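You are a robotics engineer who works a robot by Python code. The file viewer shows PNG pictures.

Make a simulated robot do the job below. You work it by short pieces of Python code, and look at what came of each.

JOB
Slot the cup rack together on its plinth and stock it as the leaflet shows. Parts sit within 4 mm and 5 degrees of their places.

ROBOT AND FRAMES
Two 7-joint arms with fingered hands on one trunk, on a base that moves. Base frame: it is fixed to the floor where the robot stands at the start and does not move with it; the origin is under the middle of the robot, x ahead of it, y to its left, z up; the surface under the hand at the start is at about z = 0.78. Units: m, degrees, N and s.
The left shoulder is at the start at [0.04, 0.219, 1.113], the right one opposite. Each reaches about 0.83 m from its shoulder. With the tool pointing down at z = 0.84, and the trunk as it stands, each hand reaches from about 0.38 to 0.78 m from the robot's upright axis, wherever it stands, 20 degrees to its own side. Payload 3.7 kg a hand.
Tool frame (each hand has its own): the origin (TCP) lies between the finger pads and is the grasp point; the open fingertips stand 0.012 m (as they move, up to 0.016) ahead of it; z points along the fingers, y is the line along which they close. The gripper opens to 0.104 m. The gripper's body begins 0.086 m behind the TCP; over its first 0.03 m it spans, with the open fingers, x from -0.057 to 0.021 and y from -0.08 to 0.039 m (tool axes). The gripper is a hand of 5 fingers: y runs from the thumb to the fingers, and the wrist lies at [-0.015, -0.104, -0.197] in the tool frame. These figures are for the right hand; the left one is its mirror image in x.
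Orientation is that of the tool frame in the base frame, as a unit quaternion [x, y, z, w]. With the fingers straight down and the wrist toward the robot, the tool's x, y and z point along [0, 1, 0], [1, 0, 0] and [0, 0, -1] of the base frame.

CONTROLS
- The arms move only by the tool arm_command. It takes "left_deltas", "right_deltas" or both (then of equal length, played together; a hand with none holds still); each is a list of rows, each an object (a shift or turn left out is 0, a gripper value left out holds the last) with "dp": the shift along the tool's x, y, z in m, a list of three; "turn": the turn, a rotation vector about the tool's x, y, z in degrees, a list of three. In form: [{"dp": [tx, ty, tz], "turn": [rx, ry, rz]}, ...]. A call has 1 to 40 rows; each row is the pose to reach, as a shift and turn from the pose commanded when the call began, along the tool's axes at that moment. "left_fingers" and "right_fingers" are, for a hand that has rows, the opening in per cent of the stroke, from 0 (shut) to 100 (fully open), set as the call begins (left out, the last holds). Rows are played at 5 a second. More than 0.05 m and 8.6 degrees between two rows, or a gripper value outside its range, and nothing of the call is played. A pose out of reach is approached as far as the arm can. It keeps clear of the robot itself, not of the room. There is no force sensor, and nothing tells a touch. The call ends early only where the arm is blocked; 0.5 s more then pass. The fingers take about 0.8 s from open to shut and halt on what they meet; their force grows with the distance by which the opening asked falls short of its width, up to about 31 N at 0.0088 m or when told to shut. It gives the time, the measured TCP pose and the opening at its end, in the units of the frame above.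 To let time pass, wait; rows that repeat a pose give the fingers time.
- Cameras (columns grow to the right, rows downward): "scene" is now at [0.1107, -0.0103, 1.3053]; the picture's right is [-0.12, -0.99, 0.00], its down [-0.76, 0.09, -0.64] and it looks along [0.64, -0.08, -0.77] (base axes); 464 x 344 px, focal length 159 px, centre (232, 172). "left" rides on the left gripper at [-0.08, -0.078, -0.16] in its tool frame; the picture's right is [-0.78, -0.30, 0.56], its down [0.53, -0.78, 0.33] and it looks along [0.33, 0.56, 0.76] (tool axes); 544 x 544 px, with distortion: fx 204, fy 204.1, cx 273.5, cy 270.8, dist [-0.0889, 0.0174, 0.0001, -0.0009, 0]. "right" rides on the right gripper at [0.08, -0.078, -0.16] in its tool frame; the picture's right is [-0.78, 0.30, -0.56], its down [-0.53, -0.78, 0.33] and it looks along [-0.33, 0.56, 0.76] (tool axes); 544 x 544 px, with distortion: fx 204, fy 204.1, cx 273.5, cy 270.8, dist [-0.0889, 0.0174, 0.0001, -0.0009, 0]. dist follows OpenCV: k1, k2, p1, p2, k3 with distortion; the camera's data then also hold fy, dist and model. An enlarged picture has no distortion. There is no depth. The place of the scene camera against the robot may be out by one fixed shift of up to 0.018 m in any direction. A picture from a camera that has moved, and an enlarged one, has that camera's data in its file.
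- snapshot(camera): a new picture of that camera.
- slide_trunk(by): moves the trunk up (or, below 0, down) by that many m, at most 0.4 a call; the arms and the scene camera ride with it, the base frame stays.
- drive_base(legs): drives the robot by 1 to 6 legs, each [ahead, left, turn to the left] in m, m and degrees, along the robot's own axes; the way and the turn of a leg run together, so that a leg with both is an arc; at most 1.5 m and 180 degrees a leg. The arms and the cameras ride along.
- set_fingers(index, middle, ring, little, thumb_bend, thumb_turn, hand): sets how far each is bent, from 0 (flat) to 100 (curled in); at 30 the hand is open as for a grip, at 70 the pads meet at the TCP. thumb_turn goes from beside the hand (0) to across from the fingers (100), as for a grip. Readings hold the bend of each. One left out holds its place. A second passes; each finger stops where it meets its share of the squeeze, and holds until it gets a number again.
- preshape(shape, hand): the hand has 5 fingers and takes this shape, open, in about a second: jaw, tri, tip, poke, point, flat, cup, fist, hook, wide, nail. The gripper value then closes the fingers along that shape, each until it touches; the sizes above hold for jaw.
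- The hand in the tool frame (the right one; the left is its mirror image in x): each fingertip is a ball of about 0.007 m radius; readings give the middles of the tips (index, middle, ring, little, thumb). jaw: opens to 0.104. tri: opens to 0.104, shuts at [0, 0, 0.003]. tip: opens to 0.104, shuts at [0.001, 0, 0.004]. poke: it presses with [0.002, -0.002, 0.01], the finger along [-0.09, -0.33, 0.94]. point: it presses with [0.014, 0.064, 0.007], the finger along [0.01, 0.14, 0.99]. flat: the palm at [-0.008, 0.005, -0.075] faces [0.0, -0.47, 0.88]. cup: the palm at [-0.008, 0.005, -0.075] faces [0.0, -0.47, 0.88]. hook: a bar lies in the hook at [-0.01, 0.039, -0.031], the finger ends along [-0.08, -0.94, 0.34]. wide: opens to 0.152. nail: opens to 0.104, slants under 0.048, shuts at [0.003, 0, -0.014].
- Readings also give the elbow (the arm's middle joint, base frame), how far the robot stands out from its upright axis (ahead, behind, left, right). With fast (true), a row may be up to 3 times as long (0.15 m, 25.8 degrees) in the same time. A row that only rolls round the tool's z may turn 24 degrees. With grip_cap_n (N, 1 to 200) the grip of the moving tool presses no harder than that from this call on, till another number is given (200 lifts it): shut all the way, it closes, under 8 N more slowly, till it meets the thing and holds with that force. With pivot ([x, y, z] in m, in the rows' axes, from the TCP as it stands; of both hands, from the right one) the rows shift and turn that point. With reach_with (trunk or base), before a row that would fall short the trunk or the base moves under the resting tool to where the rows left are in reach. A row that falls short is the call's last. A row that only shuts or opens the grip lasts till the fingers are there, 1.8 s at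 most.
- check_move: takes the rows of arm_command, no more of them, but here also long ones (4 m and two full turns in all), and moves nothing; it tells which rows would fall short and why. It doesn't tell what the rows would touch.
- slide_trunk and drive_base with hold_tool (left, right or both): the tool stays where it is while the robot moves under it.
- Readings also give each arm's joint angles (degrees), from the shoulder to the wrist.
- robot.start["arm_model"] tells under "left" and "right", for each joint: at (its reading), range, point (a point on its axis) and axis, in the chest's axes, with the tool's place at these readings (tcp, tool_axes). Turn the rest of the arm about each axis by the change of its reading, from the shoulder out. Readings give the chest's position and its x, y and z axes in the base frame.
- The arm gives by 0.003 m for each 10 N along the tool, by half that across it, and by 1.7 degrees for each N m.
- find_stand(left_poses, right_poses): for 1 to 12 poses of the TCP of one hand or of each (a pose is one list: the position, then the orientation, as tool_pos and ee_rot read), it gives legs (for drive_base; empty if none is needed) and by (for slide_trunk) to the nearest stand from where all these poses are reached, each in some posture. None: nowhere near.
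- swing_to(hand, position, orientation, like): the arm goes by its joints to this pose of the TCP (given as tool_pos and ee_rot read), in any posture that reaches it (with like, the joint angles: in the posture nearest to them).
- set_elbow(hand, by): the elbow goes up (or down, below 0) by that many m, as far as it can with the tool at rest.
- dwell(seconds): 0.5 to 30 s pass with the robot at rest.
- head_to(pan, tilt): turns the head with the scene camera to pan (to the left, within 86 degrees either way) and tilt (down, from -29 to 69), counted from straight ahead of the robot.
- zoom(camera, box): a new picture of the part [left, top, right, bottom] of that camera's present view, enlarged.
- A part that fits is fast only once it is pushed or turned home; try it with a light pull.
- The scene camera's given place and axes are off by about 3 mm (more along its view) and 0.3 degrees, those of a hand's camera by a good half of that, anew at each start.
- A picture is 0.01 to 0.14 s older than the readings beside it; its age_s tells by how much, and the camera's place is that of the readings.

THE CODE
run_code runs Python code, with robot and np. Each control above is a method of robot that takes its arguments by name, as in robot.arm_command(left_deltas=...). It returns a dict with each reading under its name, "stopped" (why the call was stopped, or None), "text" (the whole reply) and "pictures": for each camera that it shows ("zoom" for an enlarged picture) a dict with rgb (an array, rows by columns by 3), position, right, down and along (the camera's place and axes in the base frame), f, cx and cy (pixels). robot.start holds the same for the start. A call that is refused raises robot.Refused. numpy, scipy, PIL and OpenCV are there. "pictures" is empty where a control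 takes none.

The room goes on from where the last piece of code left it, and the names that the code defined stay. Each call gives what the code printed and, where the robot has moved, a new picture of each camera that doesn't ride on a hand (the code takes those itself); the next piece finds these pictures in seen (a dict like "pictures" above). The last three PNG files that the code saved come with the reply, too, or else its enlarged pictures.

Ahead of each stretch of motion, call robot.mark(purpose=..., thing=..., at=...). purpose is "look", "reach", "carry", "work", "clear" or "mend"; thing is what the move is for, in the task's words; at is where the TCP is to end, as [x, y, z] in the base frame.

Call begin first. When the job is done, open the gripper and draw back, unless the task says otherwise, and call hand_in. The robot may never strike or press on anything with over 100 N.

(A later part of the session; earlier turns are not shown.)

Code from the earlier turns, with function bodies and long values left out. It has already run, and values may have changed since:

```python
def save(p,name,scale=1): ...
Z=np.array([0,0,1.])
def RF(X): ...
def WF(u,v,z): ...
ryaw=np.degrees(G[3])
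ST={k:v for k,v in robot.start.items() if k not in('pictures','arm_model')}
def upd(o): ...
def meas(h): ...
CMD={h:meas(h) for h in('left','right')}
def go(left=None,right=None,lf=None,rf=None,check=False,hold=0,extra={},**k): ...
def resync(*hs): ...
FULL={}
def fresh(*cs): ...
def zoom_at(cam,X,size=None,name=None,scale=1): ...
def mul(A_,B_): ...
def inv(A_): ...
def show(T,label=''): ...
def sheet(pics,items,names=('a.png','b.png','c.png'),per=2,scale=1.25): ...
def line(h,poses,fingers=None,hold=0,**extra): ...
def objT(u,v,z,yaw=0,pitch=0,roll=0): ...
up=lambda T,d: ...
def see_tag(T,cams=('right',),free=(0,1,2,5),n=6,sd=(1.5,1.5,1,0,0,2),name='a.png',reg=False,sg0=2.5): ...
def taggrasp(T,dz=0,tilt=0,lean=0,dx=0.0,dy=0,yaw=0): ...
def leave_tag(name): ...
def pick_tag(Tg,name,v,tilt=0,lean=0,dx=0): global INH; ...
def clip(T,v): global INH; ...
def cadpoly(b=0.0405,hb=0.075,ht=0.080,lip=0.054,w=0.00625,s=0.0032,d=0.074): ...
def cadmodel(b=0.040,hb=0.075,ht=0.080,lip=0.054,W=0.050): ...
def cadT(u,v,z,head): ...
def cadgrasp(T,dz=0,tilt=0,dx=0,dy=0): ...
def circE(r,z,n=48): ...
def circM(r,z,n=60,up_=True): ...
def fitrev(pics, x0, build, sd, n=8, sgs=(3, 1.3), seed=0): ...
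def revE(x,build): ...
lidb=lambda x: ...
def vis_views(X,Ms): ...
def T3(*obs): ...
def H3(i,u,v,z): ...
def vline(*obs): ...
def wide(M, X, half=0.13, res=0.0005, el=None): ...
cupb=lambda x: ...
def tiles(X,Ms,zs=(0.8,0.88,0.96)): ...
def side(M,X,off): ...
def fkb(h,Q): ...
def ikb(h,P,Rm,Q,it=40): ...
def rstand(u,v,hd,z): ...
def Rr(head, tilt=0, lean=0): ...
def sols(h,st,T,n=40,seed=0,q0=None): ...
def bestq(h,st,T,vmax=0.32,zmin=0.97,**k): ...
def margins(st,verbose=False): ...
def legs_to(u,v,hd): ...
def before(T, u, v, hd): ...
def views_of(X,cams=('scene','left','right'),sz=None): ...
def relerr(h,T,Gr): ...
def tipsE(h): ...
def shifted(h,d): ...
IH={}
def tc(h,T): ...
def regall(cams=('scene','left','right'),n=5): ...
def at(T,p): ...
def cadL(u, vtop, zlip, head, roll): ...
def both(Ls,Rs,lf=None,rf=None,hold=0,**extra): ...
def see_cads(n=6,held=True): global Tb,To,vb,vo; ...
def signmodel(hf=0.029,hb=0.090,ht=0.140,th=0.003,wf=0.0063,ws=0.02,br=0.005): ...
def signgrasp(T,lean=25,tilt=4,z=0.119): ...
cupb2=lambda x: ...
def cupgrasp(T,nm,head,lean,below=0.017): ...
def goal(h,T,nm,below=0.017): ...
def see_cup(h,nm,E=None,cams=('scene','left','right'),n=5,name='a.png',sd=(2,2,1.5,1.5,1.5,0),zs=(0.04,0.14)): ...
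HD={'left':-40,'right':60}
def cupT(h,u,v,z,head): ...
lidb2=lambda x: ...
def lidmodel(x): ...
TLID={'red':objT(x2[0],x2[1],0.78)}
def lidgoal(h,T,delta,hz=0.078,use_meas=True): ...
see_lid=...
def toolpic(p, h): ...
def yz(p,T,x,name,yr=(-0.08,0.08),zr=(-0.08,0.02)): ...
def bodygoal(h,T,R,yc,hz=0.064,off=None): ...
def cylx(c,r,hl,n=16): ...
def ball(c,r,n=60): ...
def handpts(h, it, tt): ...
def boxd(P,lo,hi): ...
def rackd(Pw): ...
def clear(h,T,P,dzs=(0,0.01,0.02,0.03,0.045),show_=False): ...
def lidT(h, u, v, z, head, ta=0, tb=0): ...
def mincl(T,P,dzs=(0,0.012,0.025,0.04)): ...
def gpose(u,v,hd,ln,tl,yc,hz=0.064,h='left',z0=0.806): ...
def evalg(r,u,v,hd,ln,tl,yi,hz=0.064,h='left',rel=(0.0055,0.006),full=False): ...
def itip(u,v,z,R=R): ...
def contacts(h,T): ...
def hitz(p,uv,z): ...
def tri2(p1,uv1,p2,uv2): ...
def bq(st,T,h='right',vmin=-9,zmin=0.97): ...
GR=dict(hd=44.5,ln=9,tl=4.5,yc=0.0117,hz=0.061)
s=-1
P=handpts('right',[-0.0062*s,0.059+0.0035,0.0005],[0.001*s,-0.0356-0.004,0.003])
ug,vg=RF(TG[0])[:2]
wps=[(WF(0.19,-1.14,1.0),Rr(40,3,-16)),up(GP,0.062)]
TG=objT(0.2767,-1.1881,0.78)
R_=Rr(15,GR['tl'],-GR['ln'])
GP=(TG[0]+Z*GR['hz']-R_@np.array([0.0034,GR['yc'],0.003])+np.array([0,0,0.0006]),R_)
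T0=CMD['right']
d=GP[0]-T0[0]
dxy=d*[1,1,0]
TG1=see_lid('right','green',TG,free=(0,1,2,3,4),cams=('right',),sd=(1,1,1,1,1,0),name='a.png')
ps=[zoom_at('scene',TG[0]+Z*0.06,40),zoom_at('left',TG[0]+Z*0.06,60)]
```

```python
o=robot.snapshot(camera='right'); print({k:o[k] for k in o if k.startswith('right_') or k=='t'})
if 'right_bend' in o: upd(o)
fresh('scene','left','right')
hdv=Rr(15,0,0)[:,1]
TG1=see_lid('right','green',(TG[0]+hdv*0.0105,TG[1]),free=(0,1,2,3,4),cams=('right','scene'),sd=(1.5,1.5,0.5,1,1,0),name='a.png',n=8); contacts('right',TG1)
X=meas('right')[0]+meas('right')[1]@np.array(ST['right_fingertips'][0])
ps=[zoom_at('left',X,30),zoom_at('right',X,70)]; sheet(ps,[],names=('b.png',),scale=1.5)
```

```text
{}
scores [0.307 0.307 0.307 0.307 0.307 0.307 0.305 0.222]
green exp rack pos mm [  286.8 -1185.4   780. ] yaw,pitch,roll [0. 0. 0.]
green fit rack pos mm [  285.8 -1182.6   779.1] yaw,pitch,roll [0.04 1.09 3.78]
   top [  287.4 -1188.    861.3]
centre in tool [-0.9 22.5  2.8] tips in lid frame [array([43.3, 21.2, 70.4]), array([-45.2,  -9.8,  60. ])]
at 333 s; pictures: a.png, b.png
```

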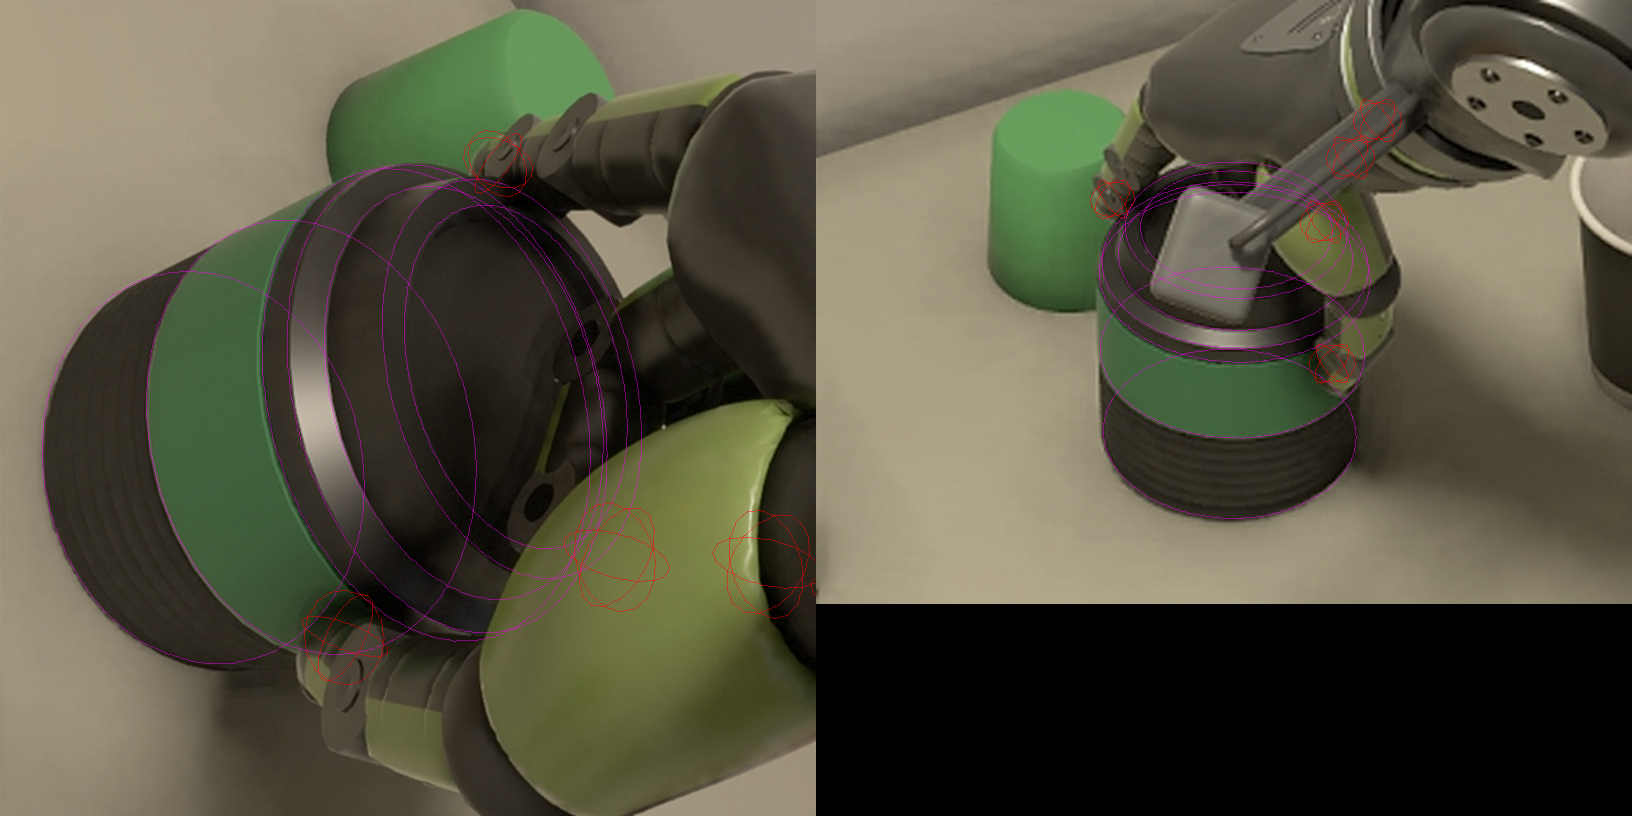

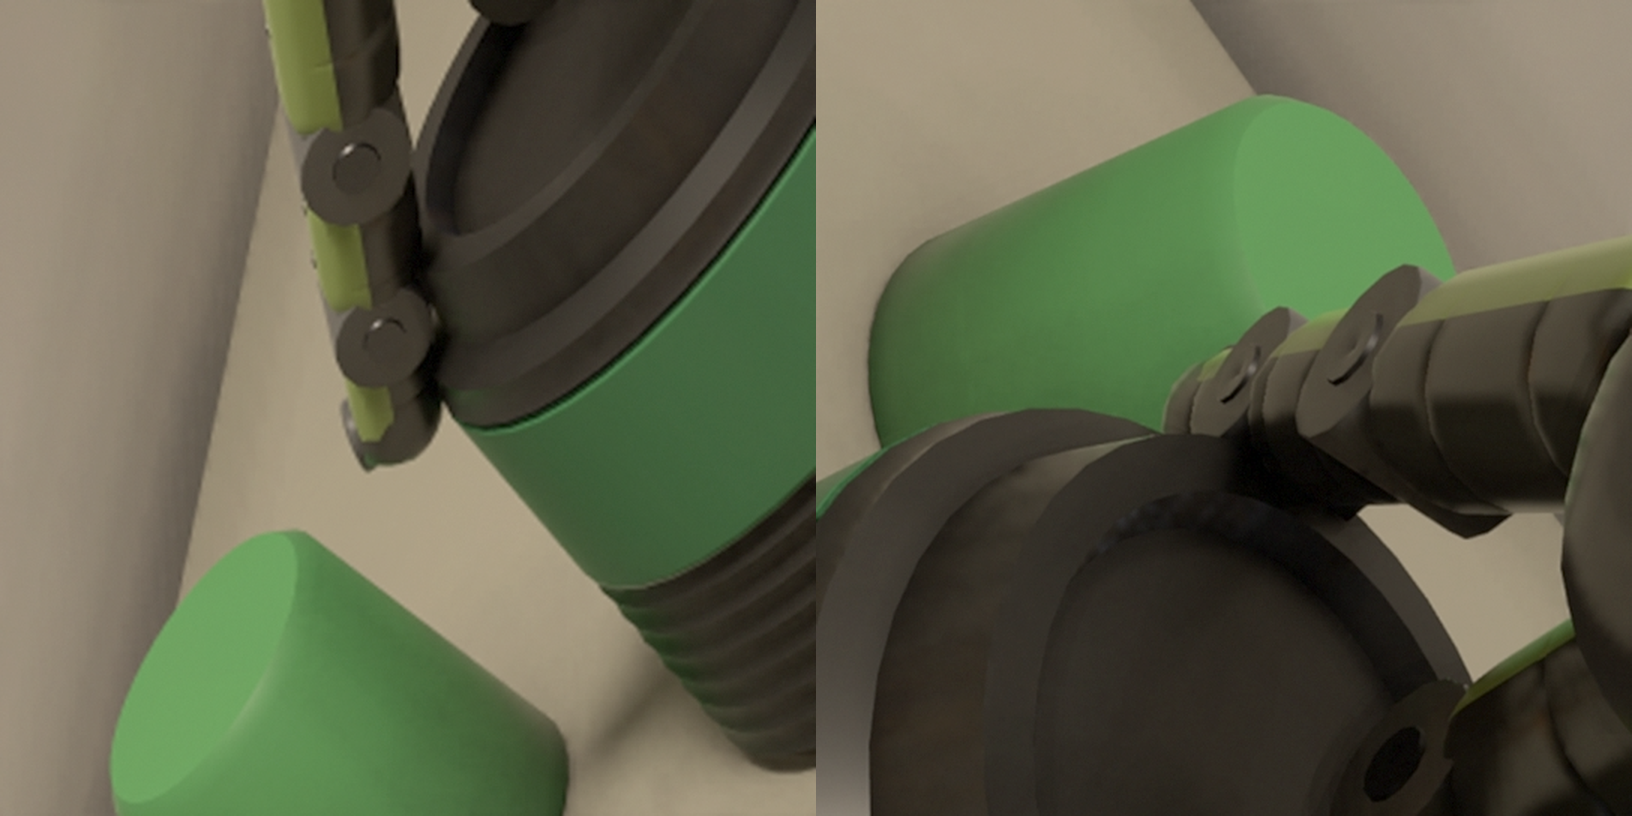

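```python
robot.mark(purpose='mend',thing='green lids',at=[float(a) for a in CMD['right'][0]])
o=upd(robot.set_fingers(hand='right',thumb_bend=38)); print(ST['right_bend'],ST['right_fingertips'][0],ST['right_fingertips'][4])
fresh('scene','left','right')
TG1=see_lid('right','green',(TG[0]+hdv*0.006,TG[1]),free=(0,1,2),cams=('right','scene'),sd=(3,2,0.3,0,0,0),name='a.png',n=10); contacts('right',TG1); show(meas('right'))
```

```text
[22.0, 93.0, 95.0, 96.0, 36.0, 98.0] [0.0073, 0.0703, -0.0016] [-0.001, -0.0511, 0.0031]
scores [0.332 0.332 0.332 0.332 0.332 0.332 0.332 0.332 0.332 0.332]
green exp rack pos mm [  282.5 -1186.5   780. ] yaw,pitch,roll [0. 0. 0.]
green fit rack pos mm [  281.9 -1186.1   780.1] yaw,pitch,roll [0. 0. 0.]
   top [  281.9 -1186.1   862.5]
centre in tool [ 0.8 17.7  1.3] tips in lid frame [array([48.7, 20.2, 70.1]), array([-65.6, -19.8,  57. ])]
 rack pos mm [  264.9 -1191.3   844.1] yaw,pitch,roll [104.34   8.75 175.34]
at 334 s; pictures: scene, a.png
```

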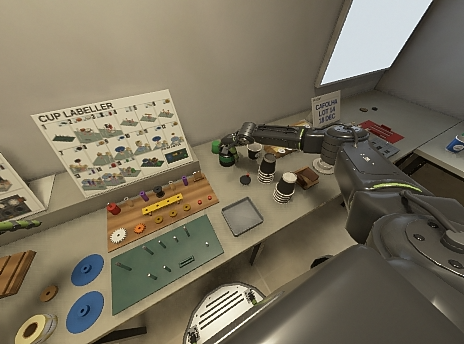

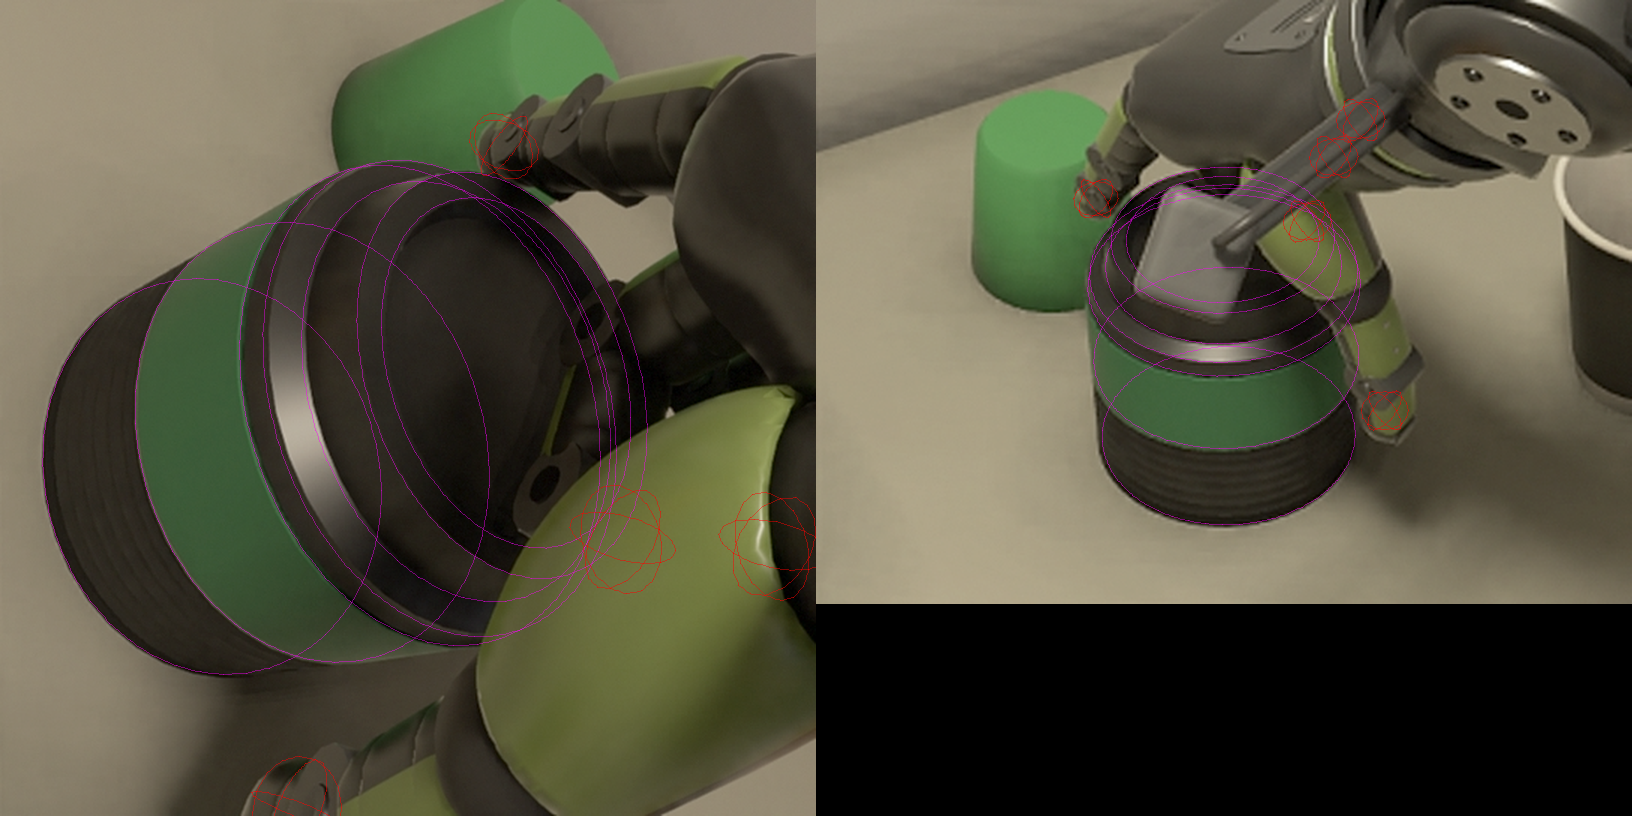

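```python
GR.update(tl=3.5,hz=0.0605)
R_=Rr(15,GR['tl'],-GR['ln']); TG=(TG1[0]*[1,1,0]+Z*0.78,TG1[1])
GP=(TG[0]+Z*GR['hz']-R_@np.array([0.0034,0.0088,0.003]),R_)
P=handpts('right',[0.0062,0.059,0.003],[0.0,-0.06,0.003]); Pw=GP[0]+P['curled']@R_.T-TG[0]; m=np.hypot(Pw[:,0],Pw[:,1])<0.0337; print('knuckles over lid top mm',(Pw[m,2].min()-0.0824)*1000)
err=meas('right')[0]-CMD['right'][0]; print(np.round(err*1000,1)); tgt=(GP[0]-err*0.6,R_); T0=CMD['right']
robot.mark(purpose='mend',thing='green lids',at=[float(a) for a in GP[0]])
go(right=[tgt],n=3); contacts('right',TG)
```

```text
knuckles over lid top mm 5.14588519467643
[-0.2  2.9 -0.1]
t 334.8 stopped None
  right rack [ 0.2742 -1.1927  0.8438] meas-cmd mm [-0.4  0.2  0.3] deg [ 0.12 -0.22  0.09] w 0.1049 elbow [-0.1  -1.31  1.12] q [ 71.  46. -88.  71.  57. -38.  23.]
centre in tool [ 4.3  9.2 -0.3] tips in lid frame [array([58. , 18.9, 68.8]), array([-56.3, -19.8,  58.1])]
at 335 s; pictures: scene
```

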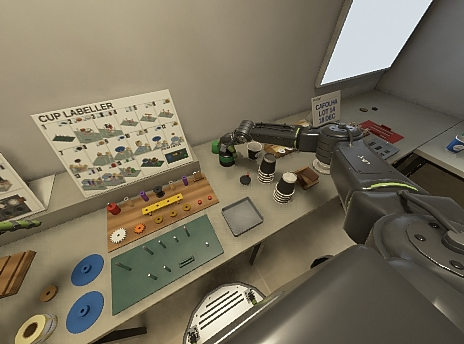

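```python
o=upd(robot.preshape(shape='tip',hand='right')); print(ST['right_bend'],ST['right_fingertips'])
o=upd(robot.set_fingers(hand='right',index=30,thumb_bend=55)); print(ST['right_bend'],ST['right_fingertips'])
fresh('scene','left','right')
TG1=see_lid('right','green',(TG[0]+hdv*0.002,TG[1]),free=(0,1,2,3,4),cams=('right','scene'),sd=(1.5,1.5,0.5,1,1,0),name='a.png',n=8); contacts('right',TG1)
ps=[zoom_at('left',TG[0]+Z*0.06,60)]; sheet(ps,[tipsE('right')],names=('b.png',),scale=1.5)
```

```text
[31.0, 93.0, 95.0, 96.0, 32.0, 97.0] [[-0.0001, 0.0582, 0.0016], [-0.0093, -0.0051, -0.0461], [-0.0252, -0.0076, -0.0549], [-0.0359, -0.0081, -0.0623], [0.0009, -0.0604, 0.0007]]
[28.0, 93.0, 95.0, 96.0, 51.0, 97.0] [[0.0061, 0.0613, 0.0017], [-0.0091, -0.0042, -0.0471], [-0.0252, -0.0076, -0.0549], [-0.0359, -0.0081, -0.0623], [0.0037, -0.0346, 0.0028]]
scores [0.344 0.344 0.344 0.344 0.344 0.344 0.344 0.344]
green exp rack pos mm [  283.8 -1185.6   780. ] yaw,pitch,roll [0. 0. 0.]
green fit rack pos mm [  283.4 -1182.7   779.9] yaw,pitch,roll [0.02 0.71 0.7 ]
   top [  284.5 -1183.7   862.3]
centre in tool [ 6.3 12.2 -0.6] tips in lid frame [array([47.5, 12.3, 65.4]), array([-44.1, -15.1,  57.7])]
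at 337 s; pictures: scene, a.png, b.png
```

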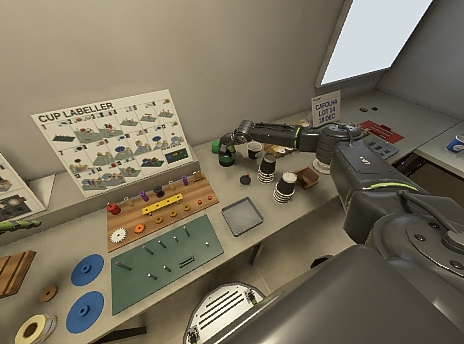

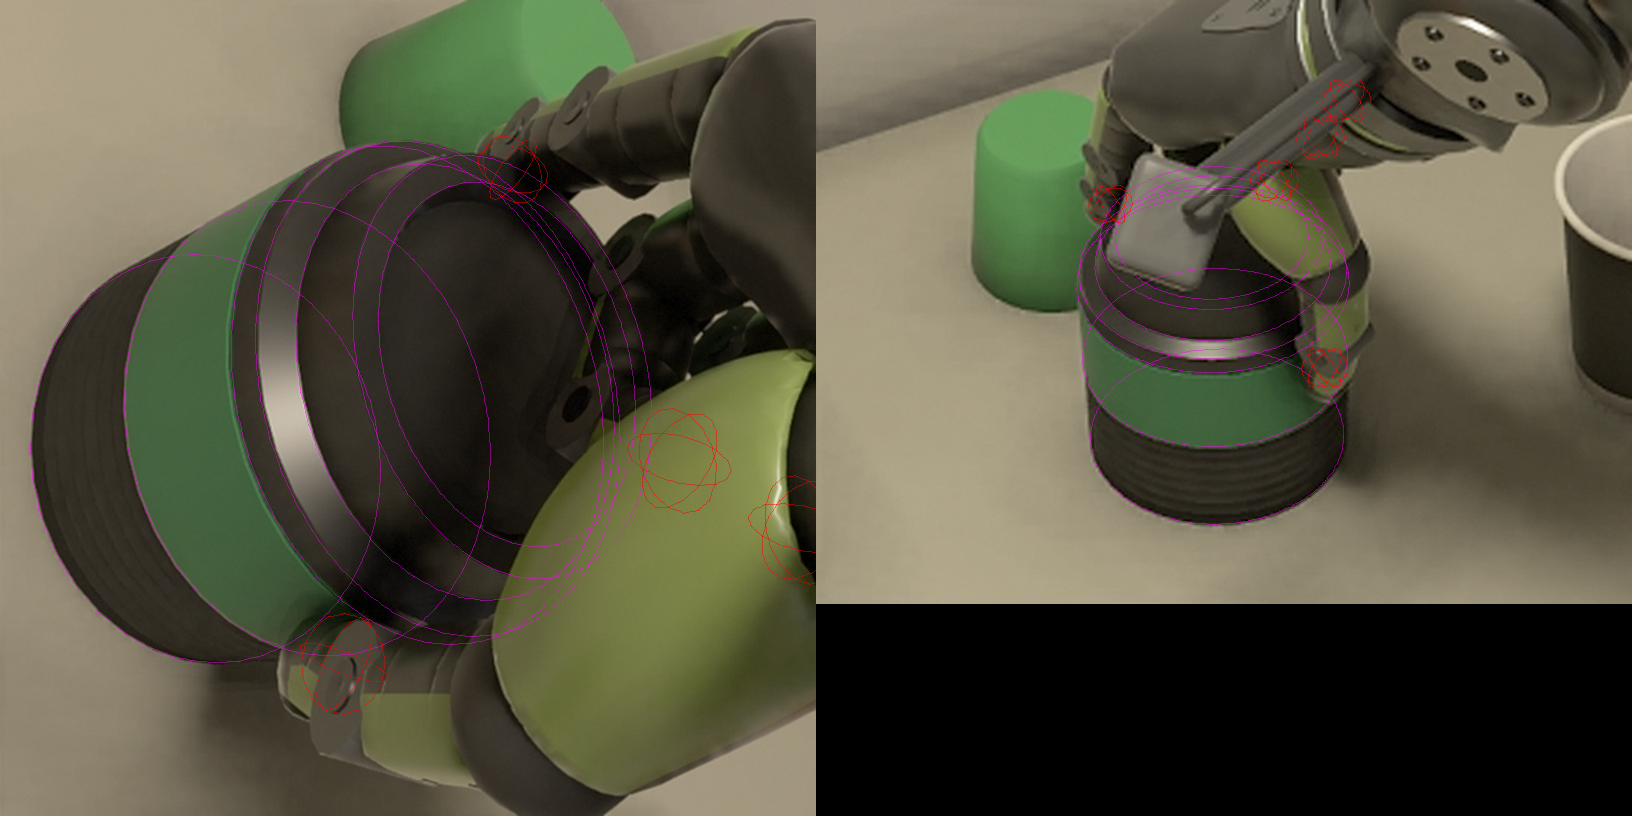

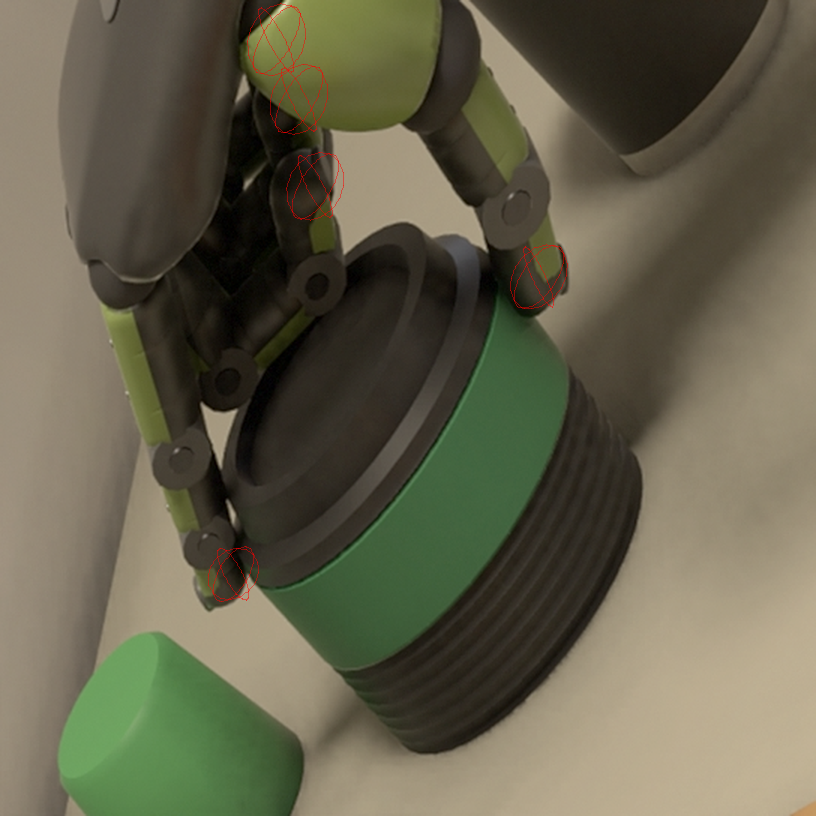

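```python
IH['right']=mul(inv(meas('right')),TG1); HD['right']=15
robot.mark(purpose='carry',thing='green lids',at=[float(a) for a in gpose(-0.0455,-0.1,GR['hd'],GR['ln'],GR['tl'],0.012,GR['hz'],'right')[0]])
T0=CMD['right']; line('right',[up(T0,d) for d in(0.005,0.014,0.026,0.032)])
fresh('scene','left','right')
E=mul(meas('right'),IH['right'])
TG2=see_lid('right','green',E,free=(0,1,2,3,4),cams=('right','scene'),sd=(1,1,1,1,1,0),name='a.png',n=6); contacts('right',TG2)
ps=[zoom_at('left',E[0]+Z*0.05,60)]; sheet(ps,[tipsE('right')],names=('b.png',),scale=1.5)
```

```text
t 338.6 stopped None
  right rack [ 0.2741 -1.1926  0.8764] meas-cmd mm [-0.4  0.3  0.9] deg [ 0.13 -0.23 -0.07] w 0.0808 elbow [-0.11 -1.32  1.13] q [ 74.  47. -87.  74.  59. -42.  22.]
scores [0.162 0.159 0.149 0.149 0.12  0.117]
green exp rack pos mm [  283.6 -1182.6   812.8] yaw,pitch,roll [-0.15  0.7   0.71]
green fit rack pos mm [  301.6 -1180.2   807.5] yaw,pitch,roll [-0.28 -5.62  2.68]
   top [  293.6 -1184.    889.4]
centre in tool [ 4.6 22.5  6.1] tips in lid frame [array([47.5, 17.2, 70.1]), array([-45.9, -11.2,  67.8])]
at 339 s; pictures: scene, a.png, b.png
```

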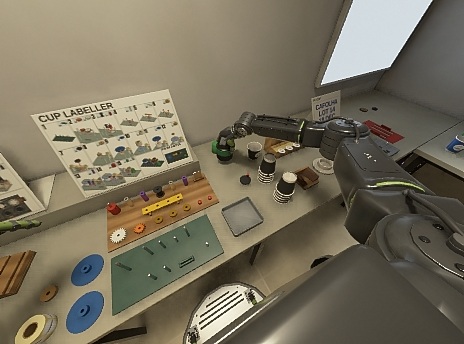

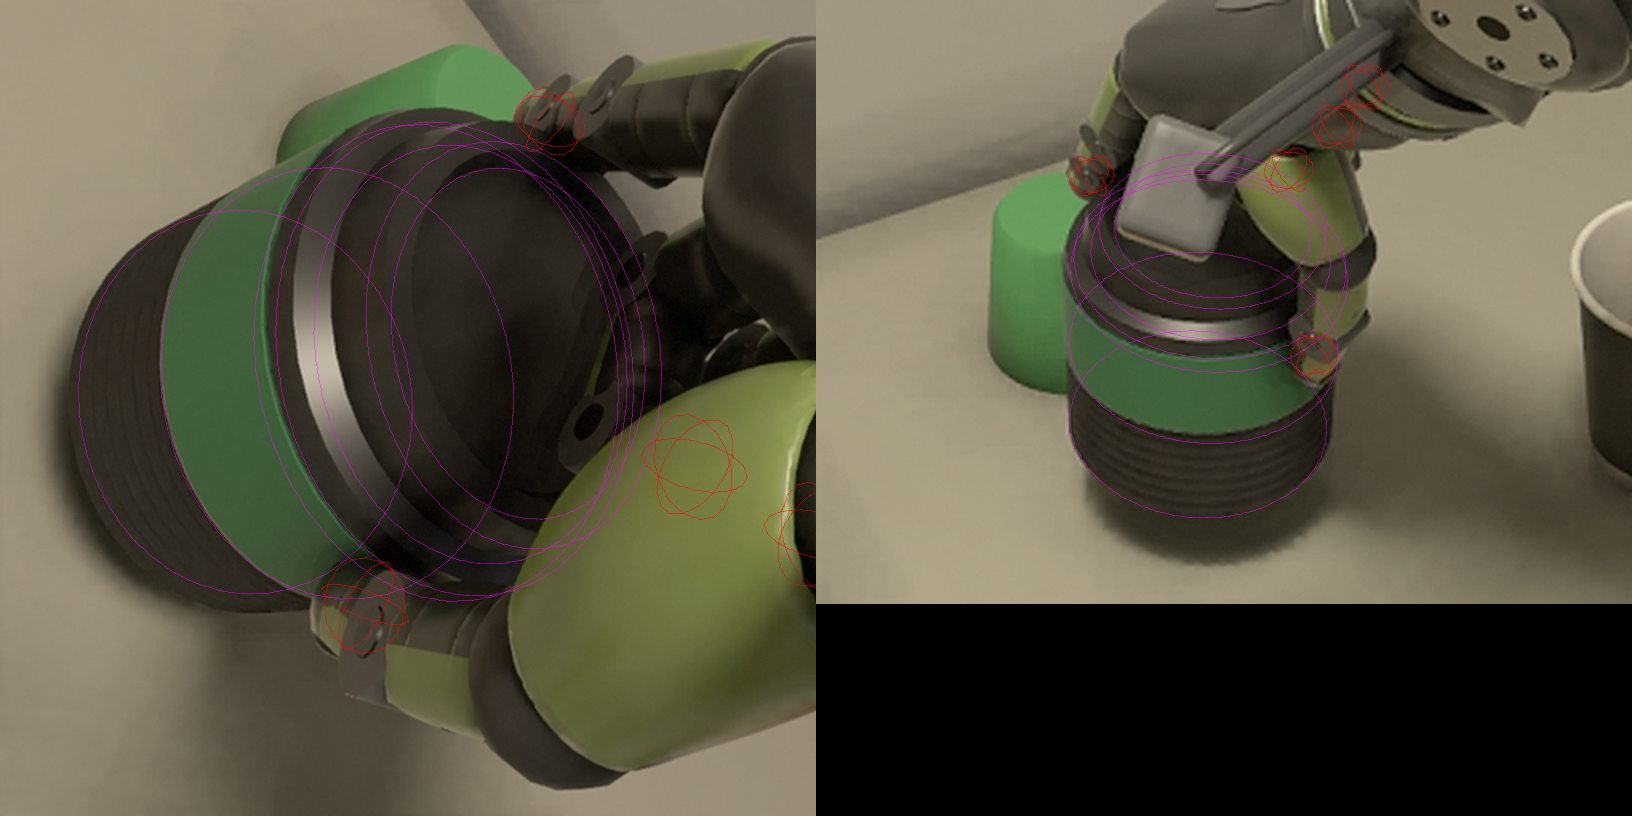

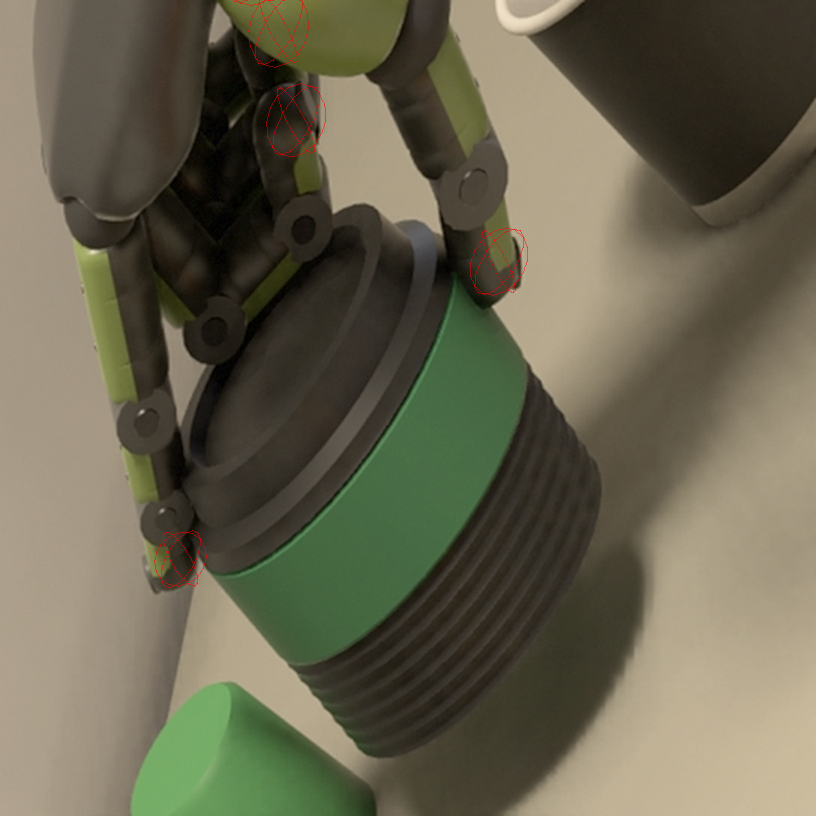

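```python
print(ST['right_bend'],ST['right_fingertips'])
TG2=see_lid('right','green',(E[0]+hdv*0.009,E[1]),free=(0,1,2,3,4),cams=('right','scene'),sd=(2,2,1.5,2,2,0),name='a.png',n=14); contacts('right',TG2)
X=meas('right')[0]+meas('right')[1]@np.array(ST['right_fingertips'][0])
ps=[zoom_at('left',X,30)]; sheet(ps,[],names=('b.png',),scale=1.5)
```

```text
[20.0, 93.0, 95.0, 96.0, 59.0, 98.0] [[0.0074, 0.0726, -0.0027], [-0.0091, -0.0042, -0.0471], [-0.0252, -0.0076, -0.0549], [-0.0359, -0.0081, -0.0623], [0.0054, -0.0248, 0.0041]]
scores [0.325 0.325 0.325 0.325 0.325 0.325 0.325 0.325 0.325 0.325 0.324 0.183
 0.181 0.164]
green exp rack pos mm [  292.2 -1180.2   812.8] yaw,pitch,roll [-0.15  0.7   0.71]
green fit rack pos mm [  295.2 -1178.5   813. ] yaw,pitch,roll [-0.2  -1.41  2.18]
   top [  293.2 -1181.6   895.3]
centre in tool [ 6.3 21.8 -0.1] tips in lid frame [array([48.5, 14.8, 67.9]), array([-44.4, -13.8,  58.6])]
at 339 s; pictures: a.png, b.png
```

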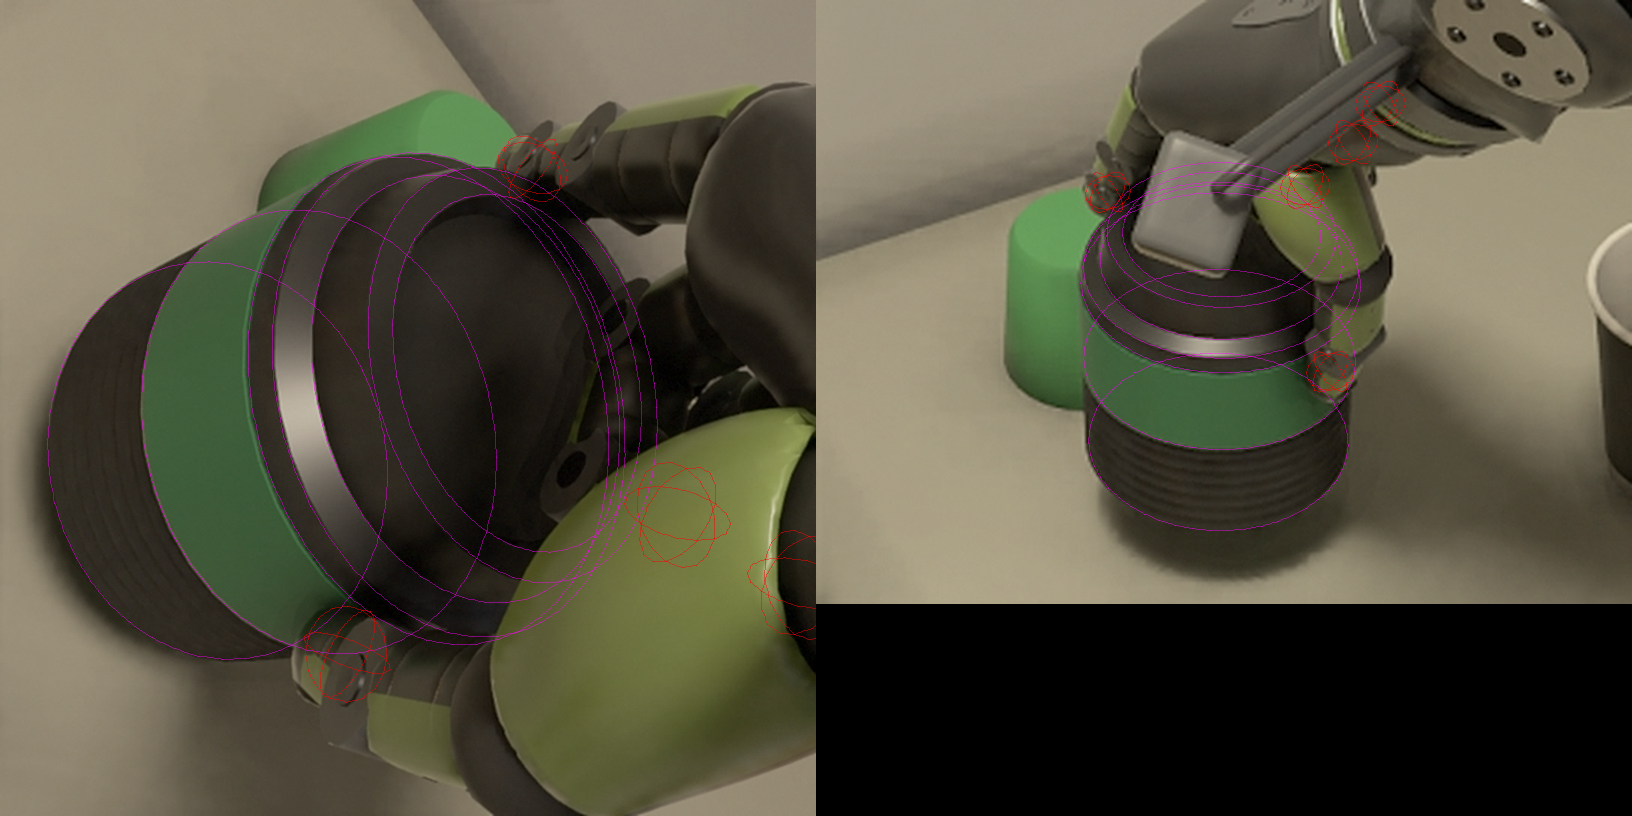

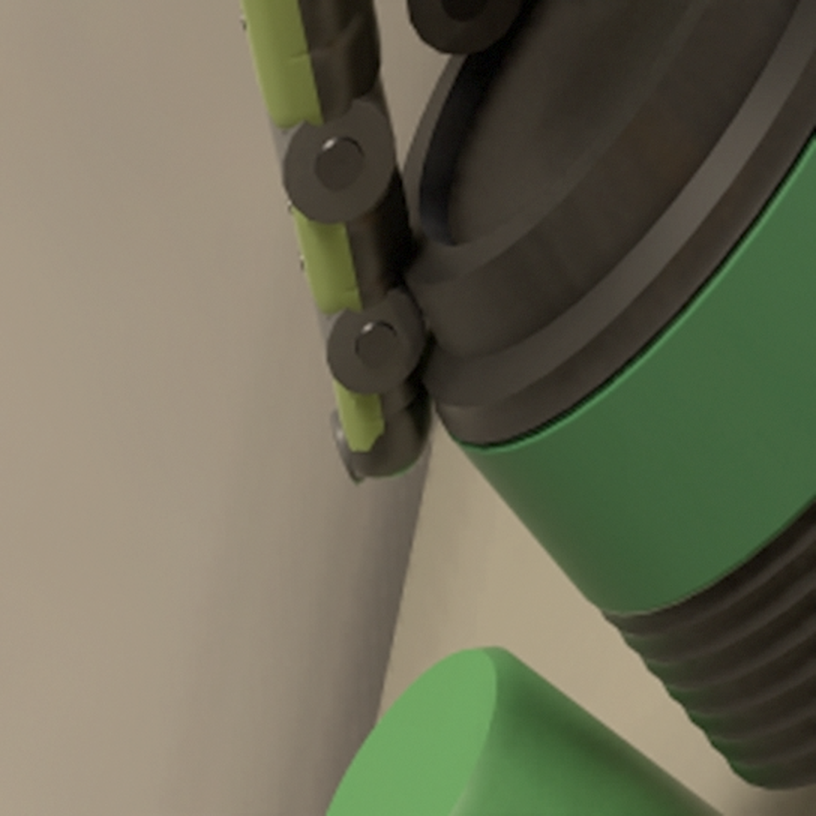

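```python
o=upd(robot.dwell(seconds=3)); print(ST['right_bend'],ST['right_fingertips'][0],ST['right_fingertips'][4])
fresh('scene','left','right')
TG3=see_lid('right','green',TG2,free=(0,1,2,3,4),cams=('right','scene'),sd=(1,1,1,1,1,0),name='a.png',n=6); contacts('right',TG3)
X=meas('right')[0]+meas('right')[1]@np.array(ST['right_fingertips'][0])
ps=[zoom_at('left',X,30)]; sheet(ps,[],names=('b.png',),scale=1.5)
IH['right']=mul(inv(meas('right')),TG3); HD['right']=15
P=handpts('right',[0.007,0.0705+0.002,-0.002],[0.003,-0.026-0.005,0.004])
for hd in(40,42,44,46,48): print(hd,clear('right',lidT('right',-0.0452,-0.1,0.806,hd),P,dzs=(0,0.01,0.02,0.03,0.045,0.06)))
```

```text
[20.0, 93.0, 95.0, 96.0, 59.0, 98.0] [0.0074, 0.0726, -0.0027] [0.0054, -0.0248, 0.0041]
scores [0.321 0.321 0.321 0.321 0.321 0.321]
green exp rack pos mm [  295.2 -1178.5   813. ] yaw,pitch,roll [-0.2  -1.41  2.18]
green fit rack pos mm [  295.2 -1178.5   812.3] yaw,pitch,roll [-0.2  -1.39  2.21]
   top [  293.2 -1181.6   894.7]
centre in tool [ 6.1 22.   0.1] tips in lid frame [array([48.3, 15.1, 68.1]), array([-44.6, -13.6,  58.8])]
40 itip/mid -2.0 ttip/front 0.5 ttip/div 2.9 curled/div 3.0 dip/mid 3.2
42 itip/mid -0.9 ttip/div 1.8 ttip/front 1.8 curled/div 3.5 dip/mid 4.2
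44 itip/mid 0.3 ttip/div 0.7 ttip/front 3.2 itip/div 3.7 curled/div 4.3
46 ttip/div -0.5 itip/mid 1.6 itip/div 2.4 curled/div 3.3 ttip/front 4.5
48 ttip/div -1.2 itip/div 1.2 curled/div 1.9 itip/mid 2.9 dip/div 3.9
at 342 s; pictures: scene, a.png, b.png
```

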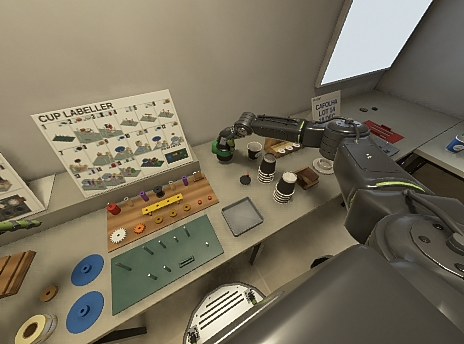

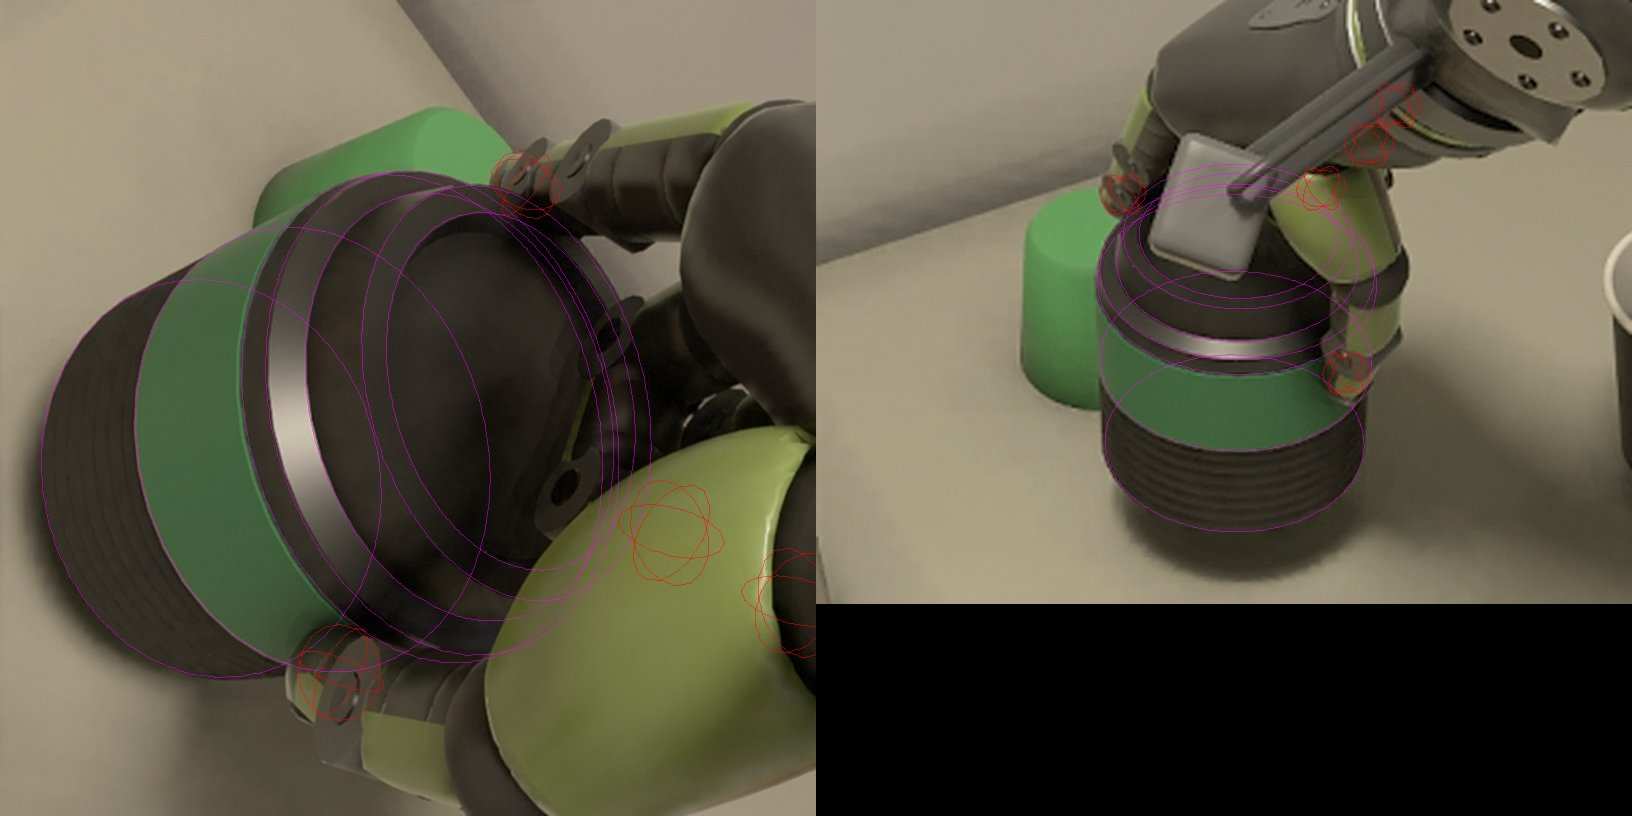

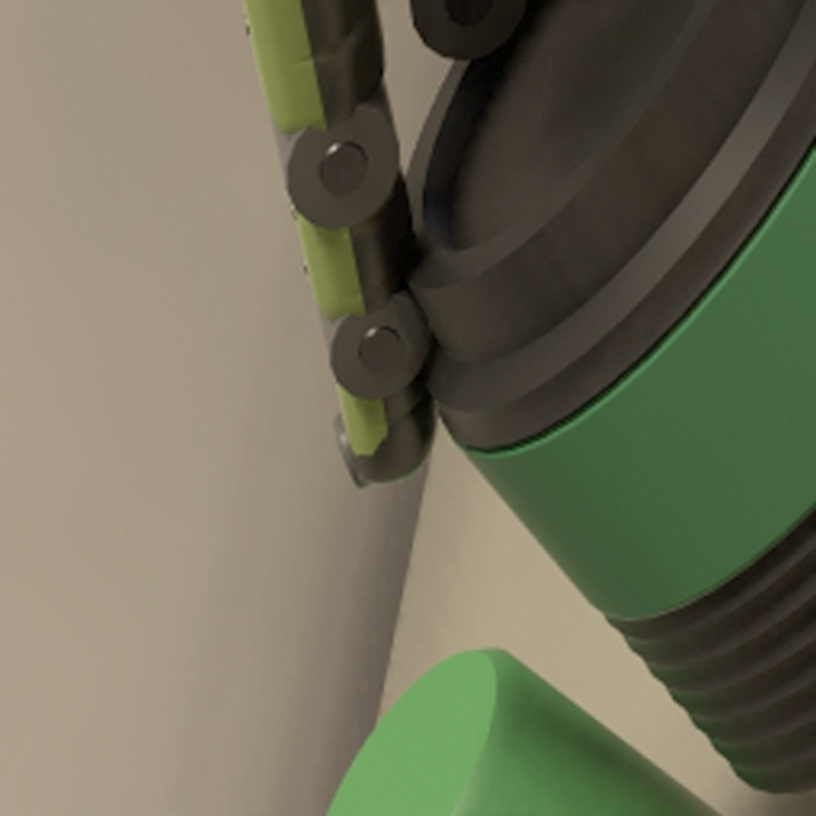

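```python
STP=(-0.479,-0.236,0)
TH=lidT('right',-0.105,-0.11,0.945,45); THb=before(TH,*STP); show(THb,'carry pose')
wps=[lidT('right',0.275,-1.168,0.885,17),lidT('right',0.15,-0.99,0.94,29),THb]
o=go(right=wps,check=True,v=0.035)
if 'every row is in reach' in o['text']:
    go(right=wps,v=0.035,blend=0.04)
    fresh('scene','left','right'); E=mul(meas('right'),IH['right'])
    TG4=see_lid('right','green',E,free=(0,1,2,3,4),cams=('right','scene','left'),sd=(1,1,1,1,1,0),name='a.png',n=6); contacts('right',TG4)
```

```text
carry pose rack pos mm [  -4.  -778.3 1009.6] yaw,pitch,roll [134.92  10.63 178.18]
18 rows; every row is in reach
right fingertips at the last pose, as now bent (base frame): [[0.382, -0.627, 1.014], [0.318, -0.671, 1.057], [0.321, -0.685, 1.068], [0.325, -0.694, 1.077], [0.3, -0.675, 1.004]]
t 345.7 stopped None
  right rack [-0.004  -0.7765  1.0103] meas-cmd mm [0.  1.8 0.7] deg [-0.07 -0.14  0.  ] w 0.0807 elbow [-0.01 -1.12  1.19] q [ 90.   7. -86. 119.  52. -86.  63.]
scores [0.25  0.249 0.237 0.231 0.197 0.19 ]
green exp rack pos mm [   7.4 -756.8  945.8] yaw,pitch,roll [29.93 -0.12 -0.1 ]
green fit rack pos mm [   5.  -757.   948.4] yaw,pitch,roll [29.94 -0.19 -0.15]
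   top [   4.7 -757.  1030.8]
centre in tool [ 7.1 20.1 -2.9] tips in lid frame [array([49.2, 13.2, 65.9]), array([-42.3, -14.7,  56.1])]
at 346 s; pictures: scene, a.png
```

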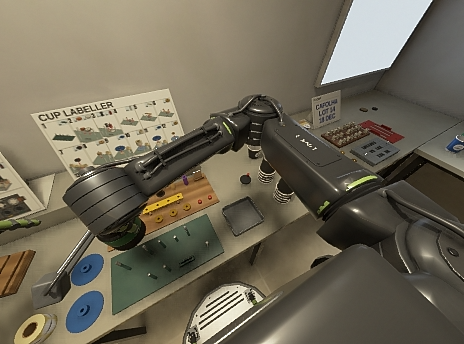

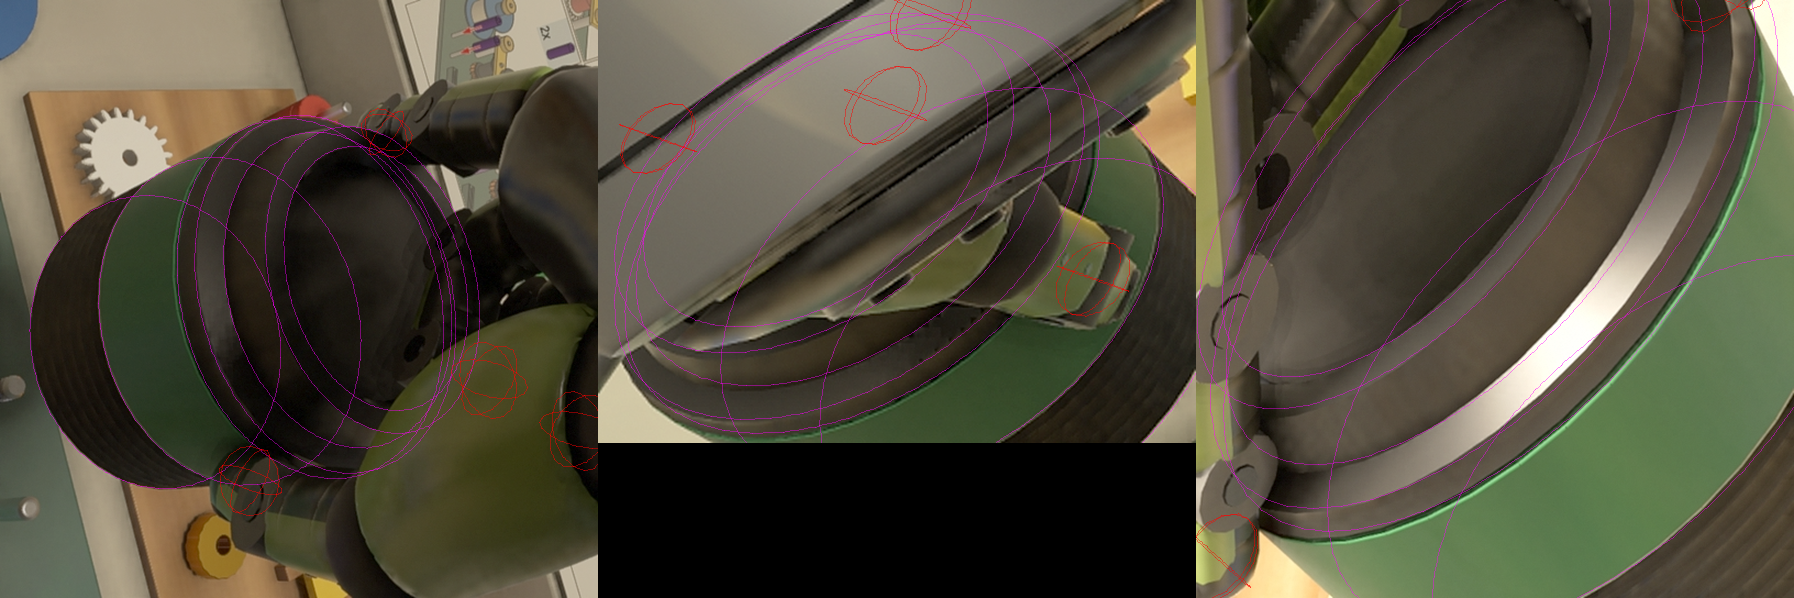

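```python
legs=[legs_to(*STP)]; print(legs)
robot.mark(purpose='carry',thing='green lids',at=[float(a) for a in lidT('right',-0.0455,-0.1,0.806,45)[0]])
o=upd(robot.drive_base(legs=legs)); print(o['stopped'])
o=upd(robot.head_to(pan=0,tilt=50))
resync('left','right'); show(meas('left'),'L'); show(meas('right'),'R'); x,y,h=ST['robot x, y, heading']; print(RF(np.array([x,y,0])),h-ryaw); print(ST['right_bend'],ST['right_fingertips'][0],ST['right_fingertips'][4])
fresh('scene','left','right'); regall()
E=mul(meas('right'),IH['right'])
TG4=see_lid('right','green',E,free=(0,1,2,3,4),cams=('right','left'),sd=(1,1,1,1,1,0),name='a.png',n=6); contacts('right',TG4)
save(FULL['left'],'b.png',1.5); save(FULL['right'],'c.png',1.5)
```

```text
[[-0.11269379130102813, 0.6479810274845348, 0.0693740326880814]]
None
L rack pos mm [ -75.4   78.4 1041.2] yaw,pitch,roll [ 38.81 -13.76 176.73]
R rack pos mm [-114.3 -132.4 1011.4] yaw,pitch,roll [134.7   10.73 178.22]
[-0.4782 -0.2348  0.    ] -0.5693740326880814
[21.0, 93.0, 95.0, 96.0, 59.0, 98.0] [0.0068, 0.0711, -0.0032] [0.0054, -0.0248, 0.0041]
scene registered [ 0.9  0.1 -1.2  0.1  0.5  1.4] score 0.24
left registered [-0.7 -0.1 -1.6  1.5 -1.9  0.3] score 0.28
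right registered [-0.   0.4 -0.7  0.   0.4  0.3] score 0.25
scores [0.319 0.314 0.314 0.313 0.313 0.313]
green exp rack pos mm [-102.9 -112.8  946.8] yaw,pitch,roll [29.7   0.01 -0.11]
green fit rack pos mm [-103.6 -113.   947.9] yaw,pitch,roll [29.71 -0.37 -0.32]
   top [-104.3 -112.9 1030.3]
centre in tool [ 6.5 21.  -1.1] tips in lid frame [array([48.1, 13.9, 67.3]), array([-43.5, -14. ,  57.9])]
at 351 s; pictures: scene, a.png, b.png, c.png
```

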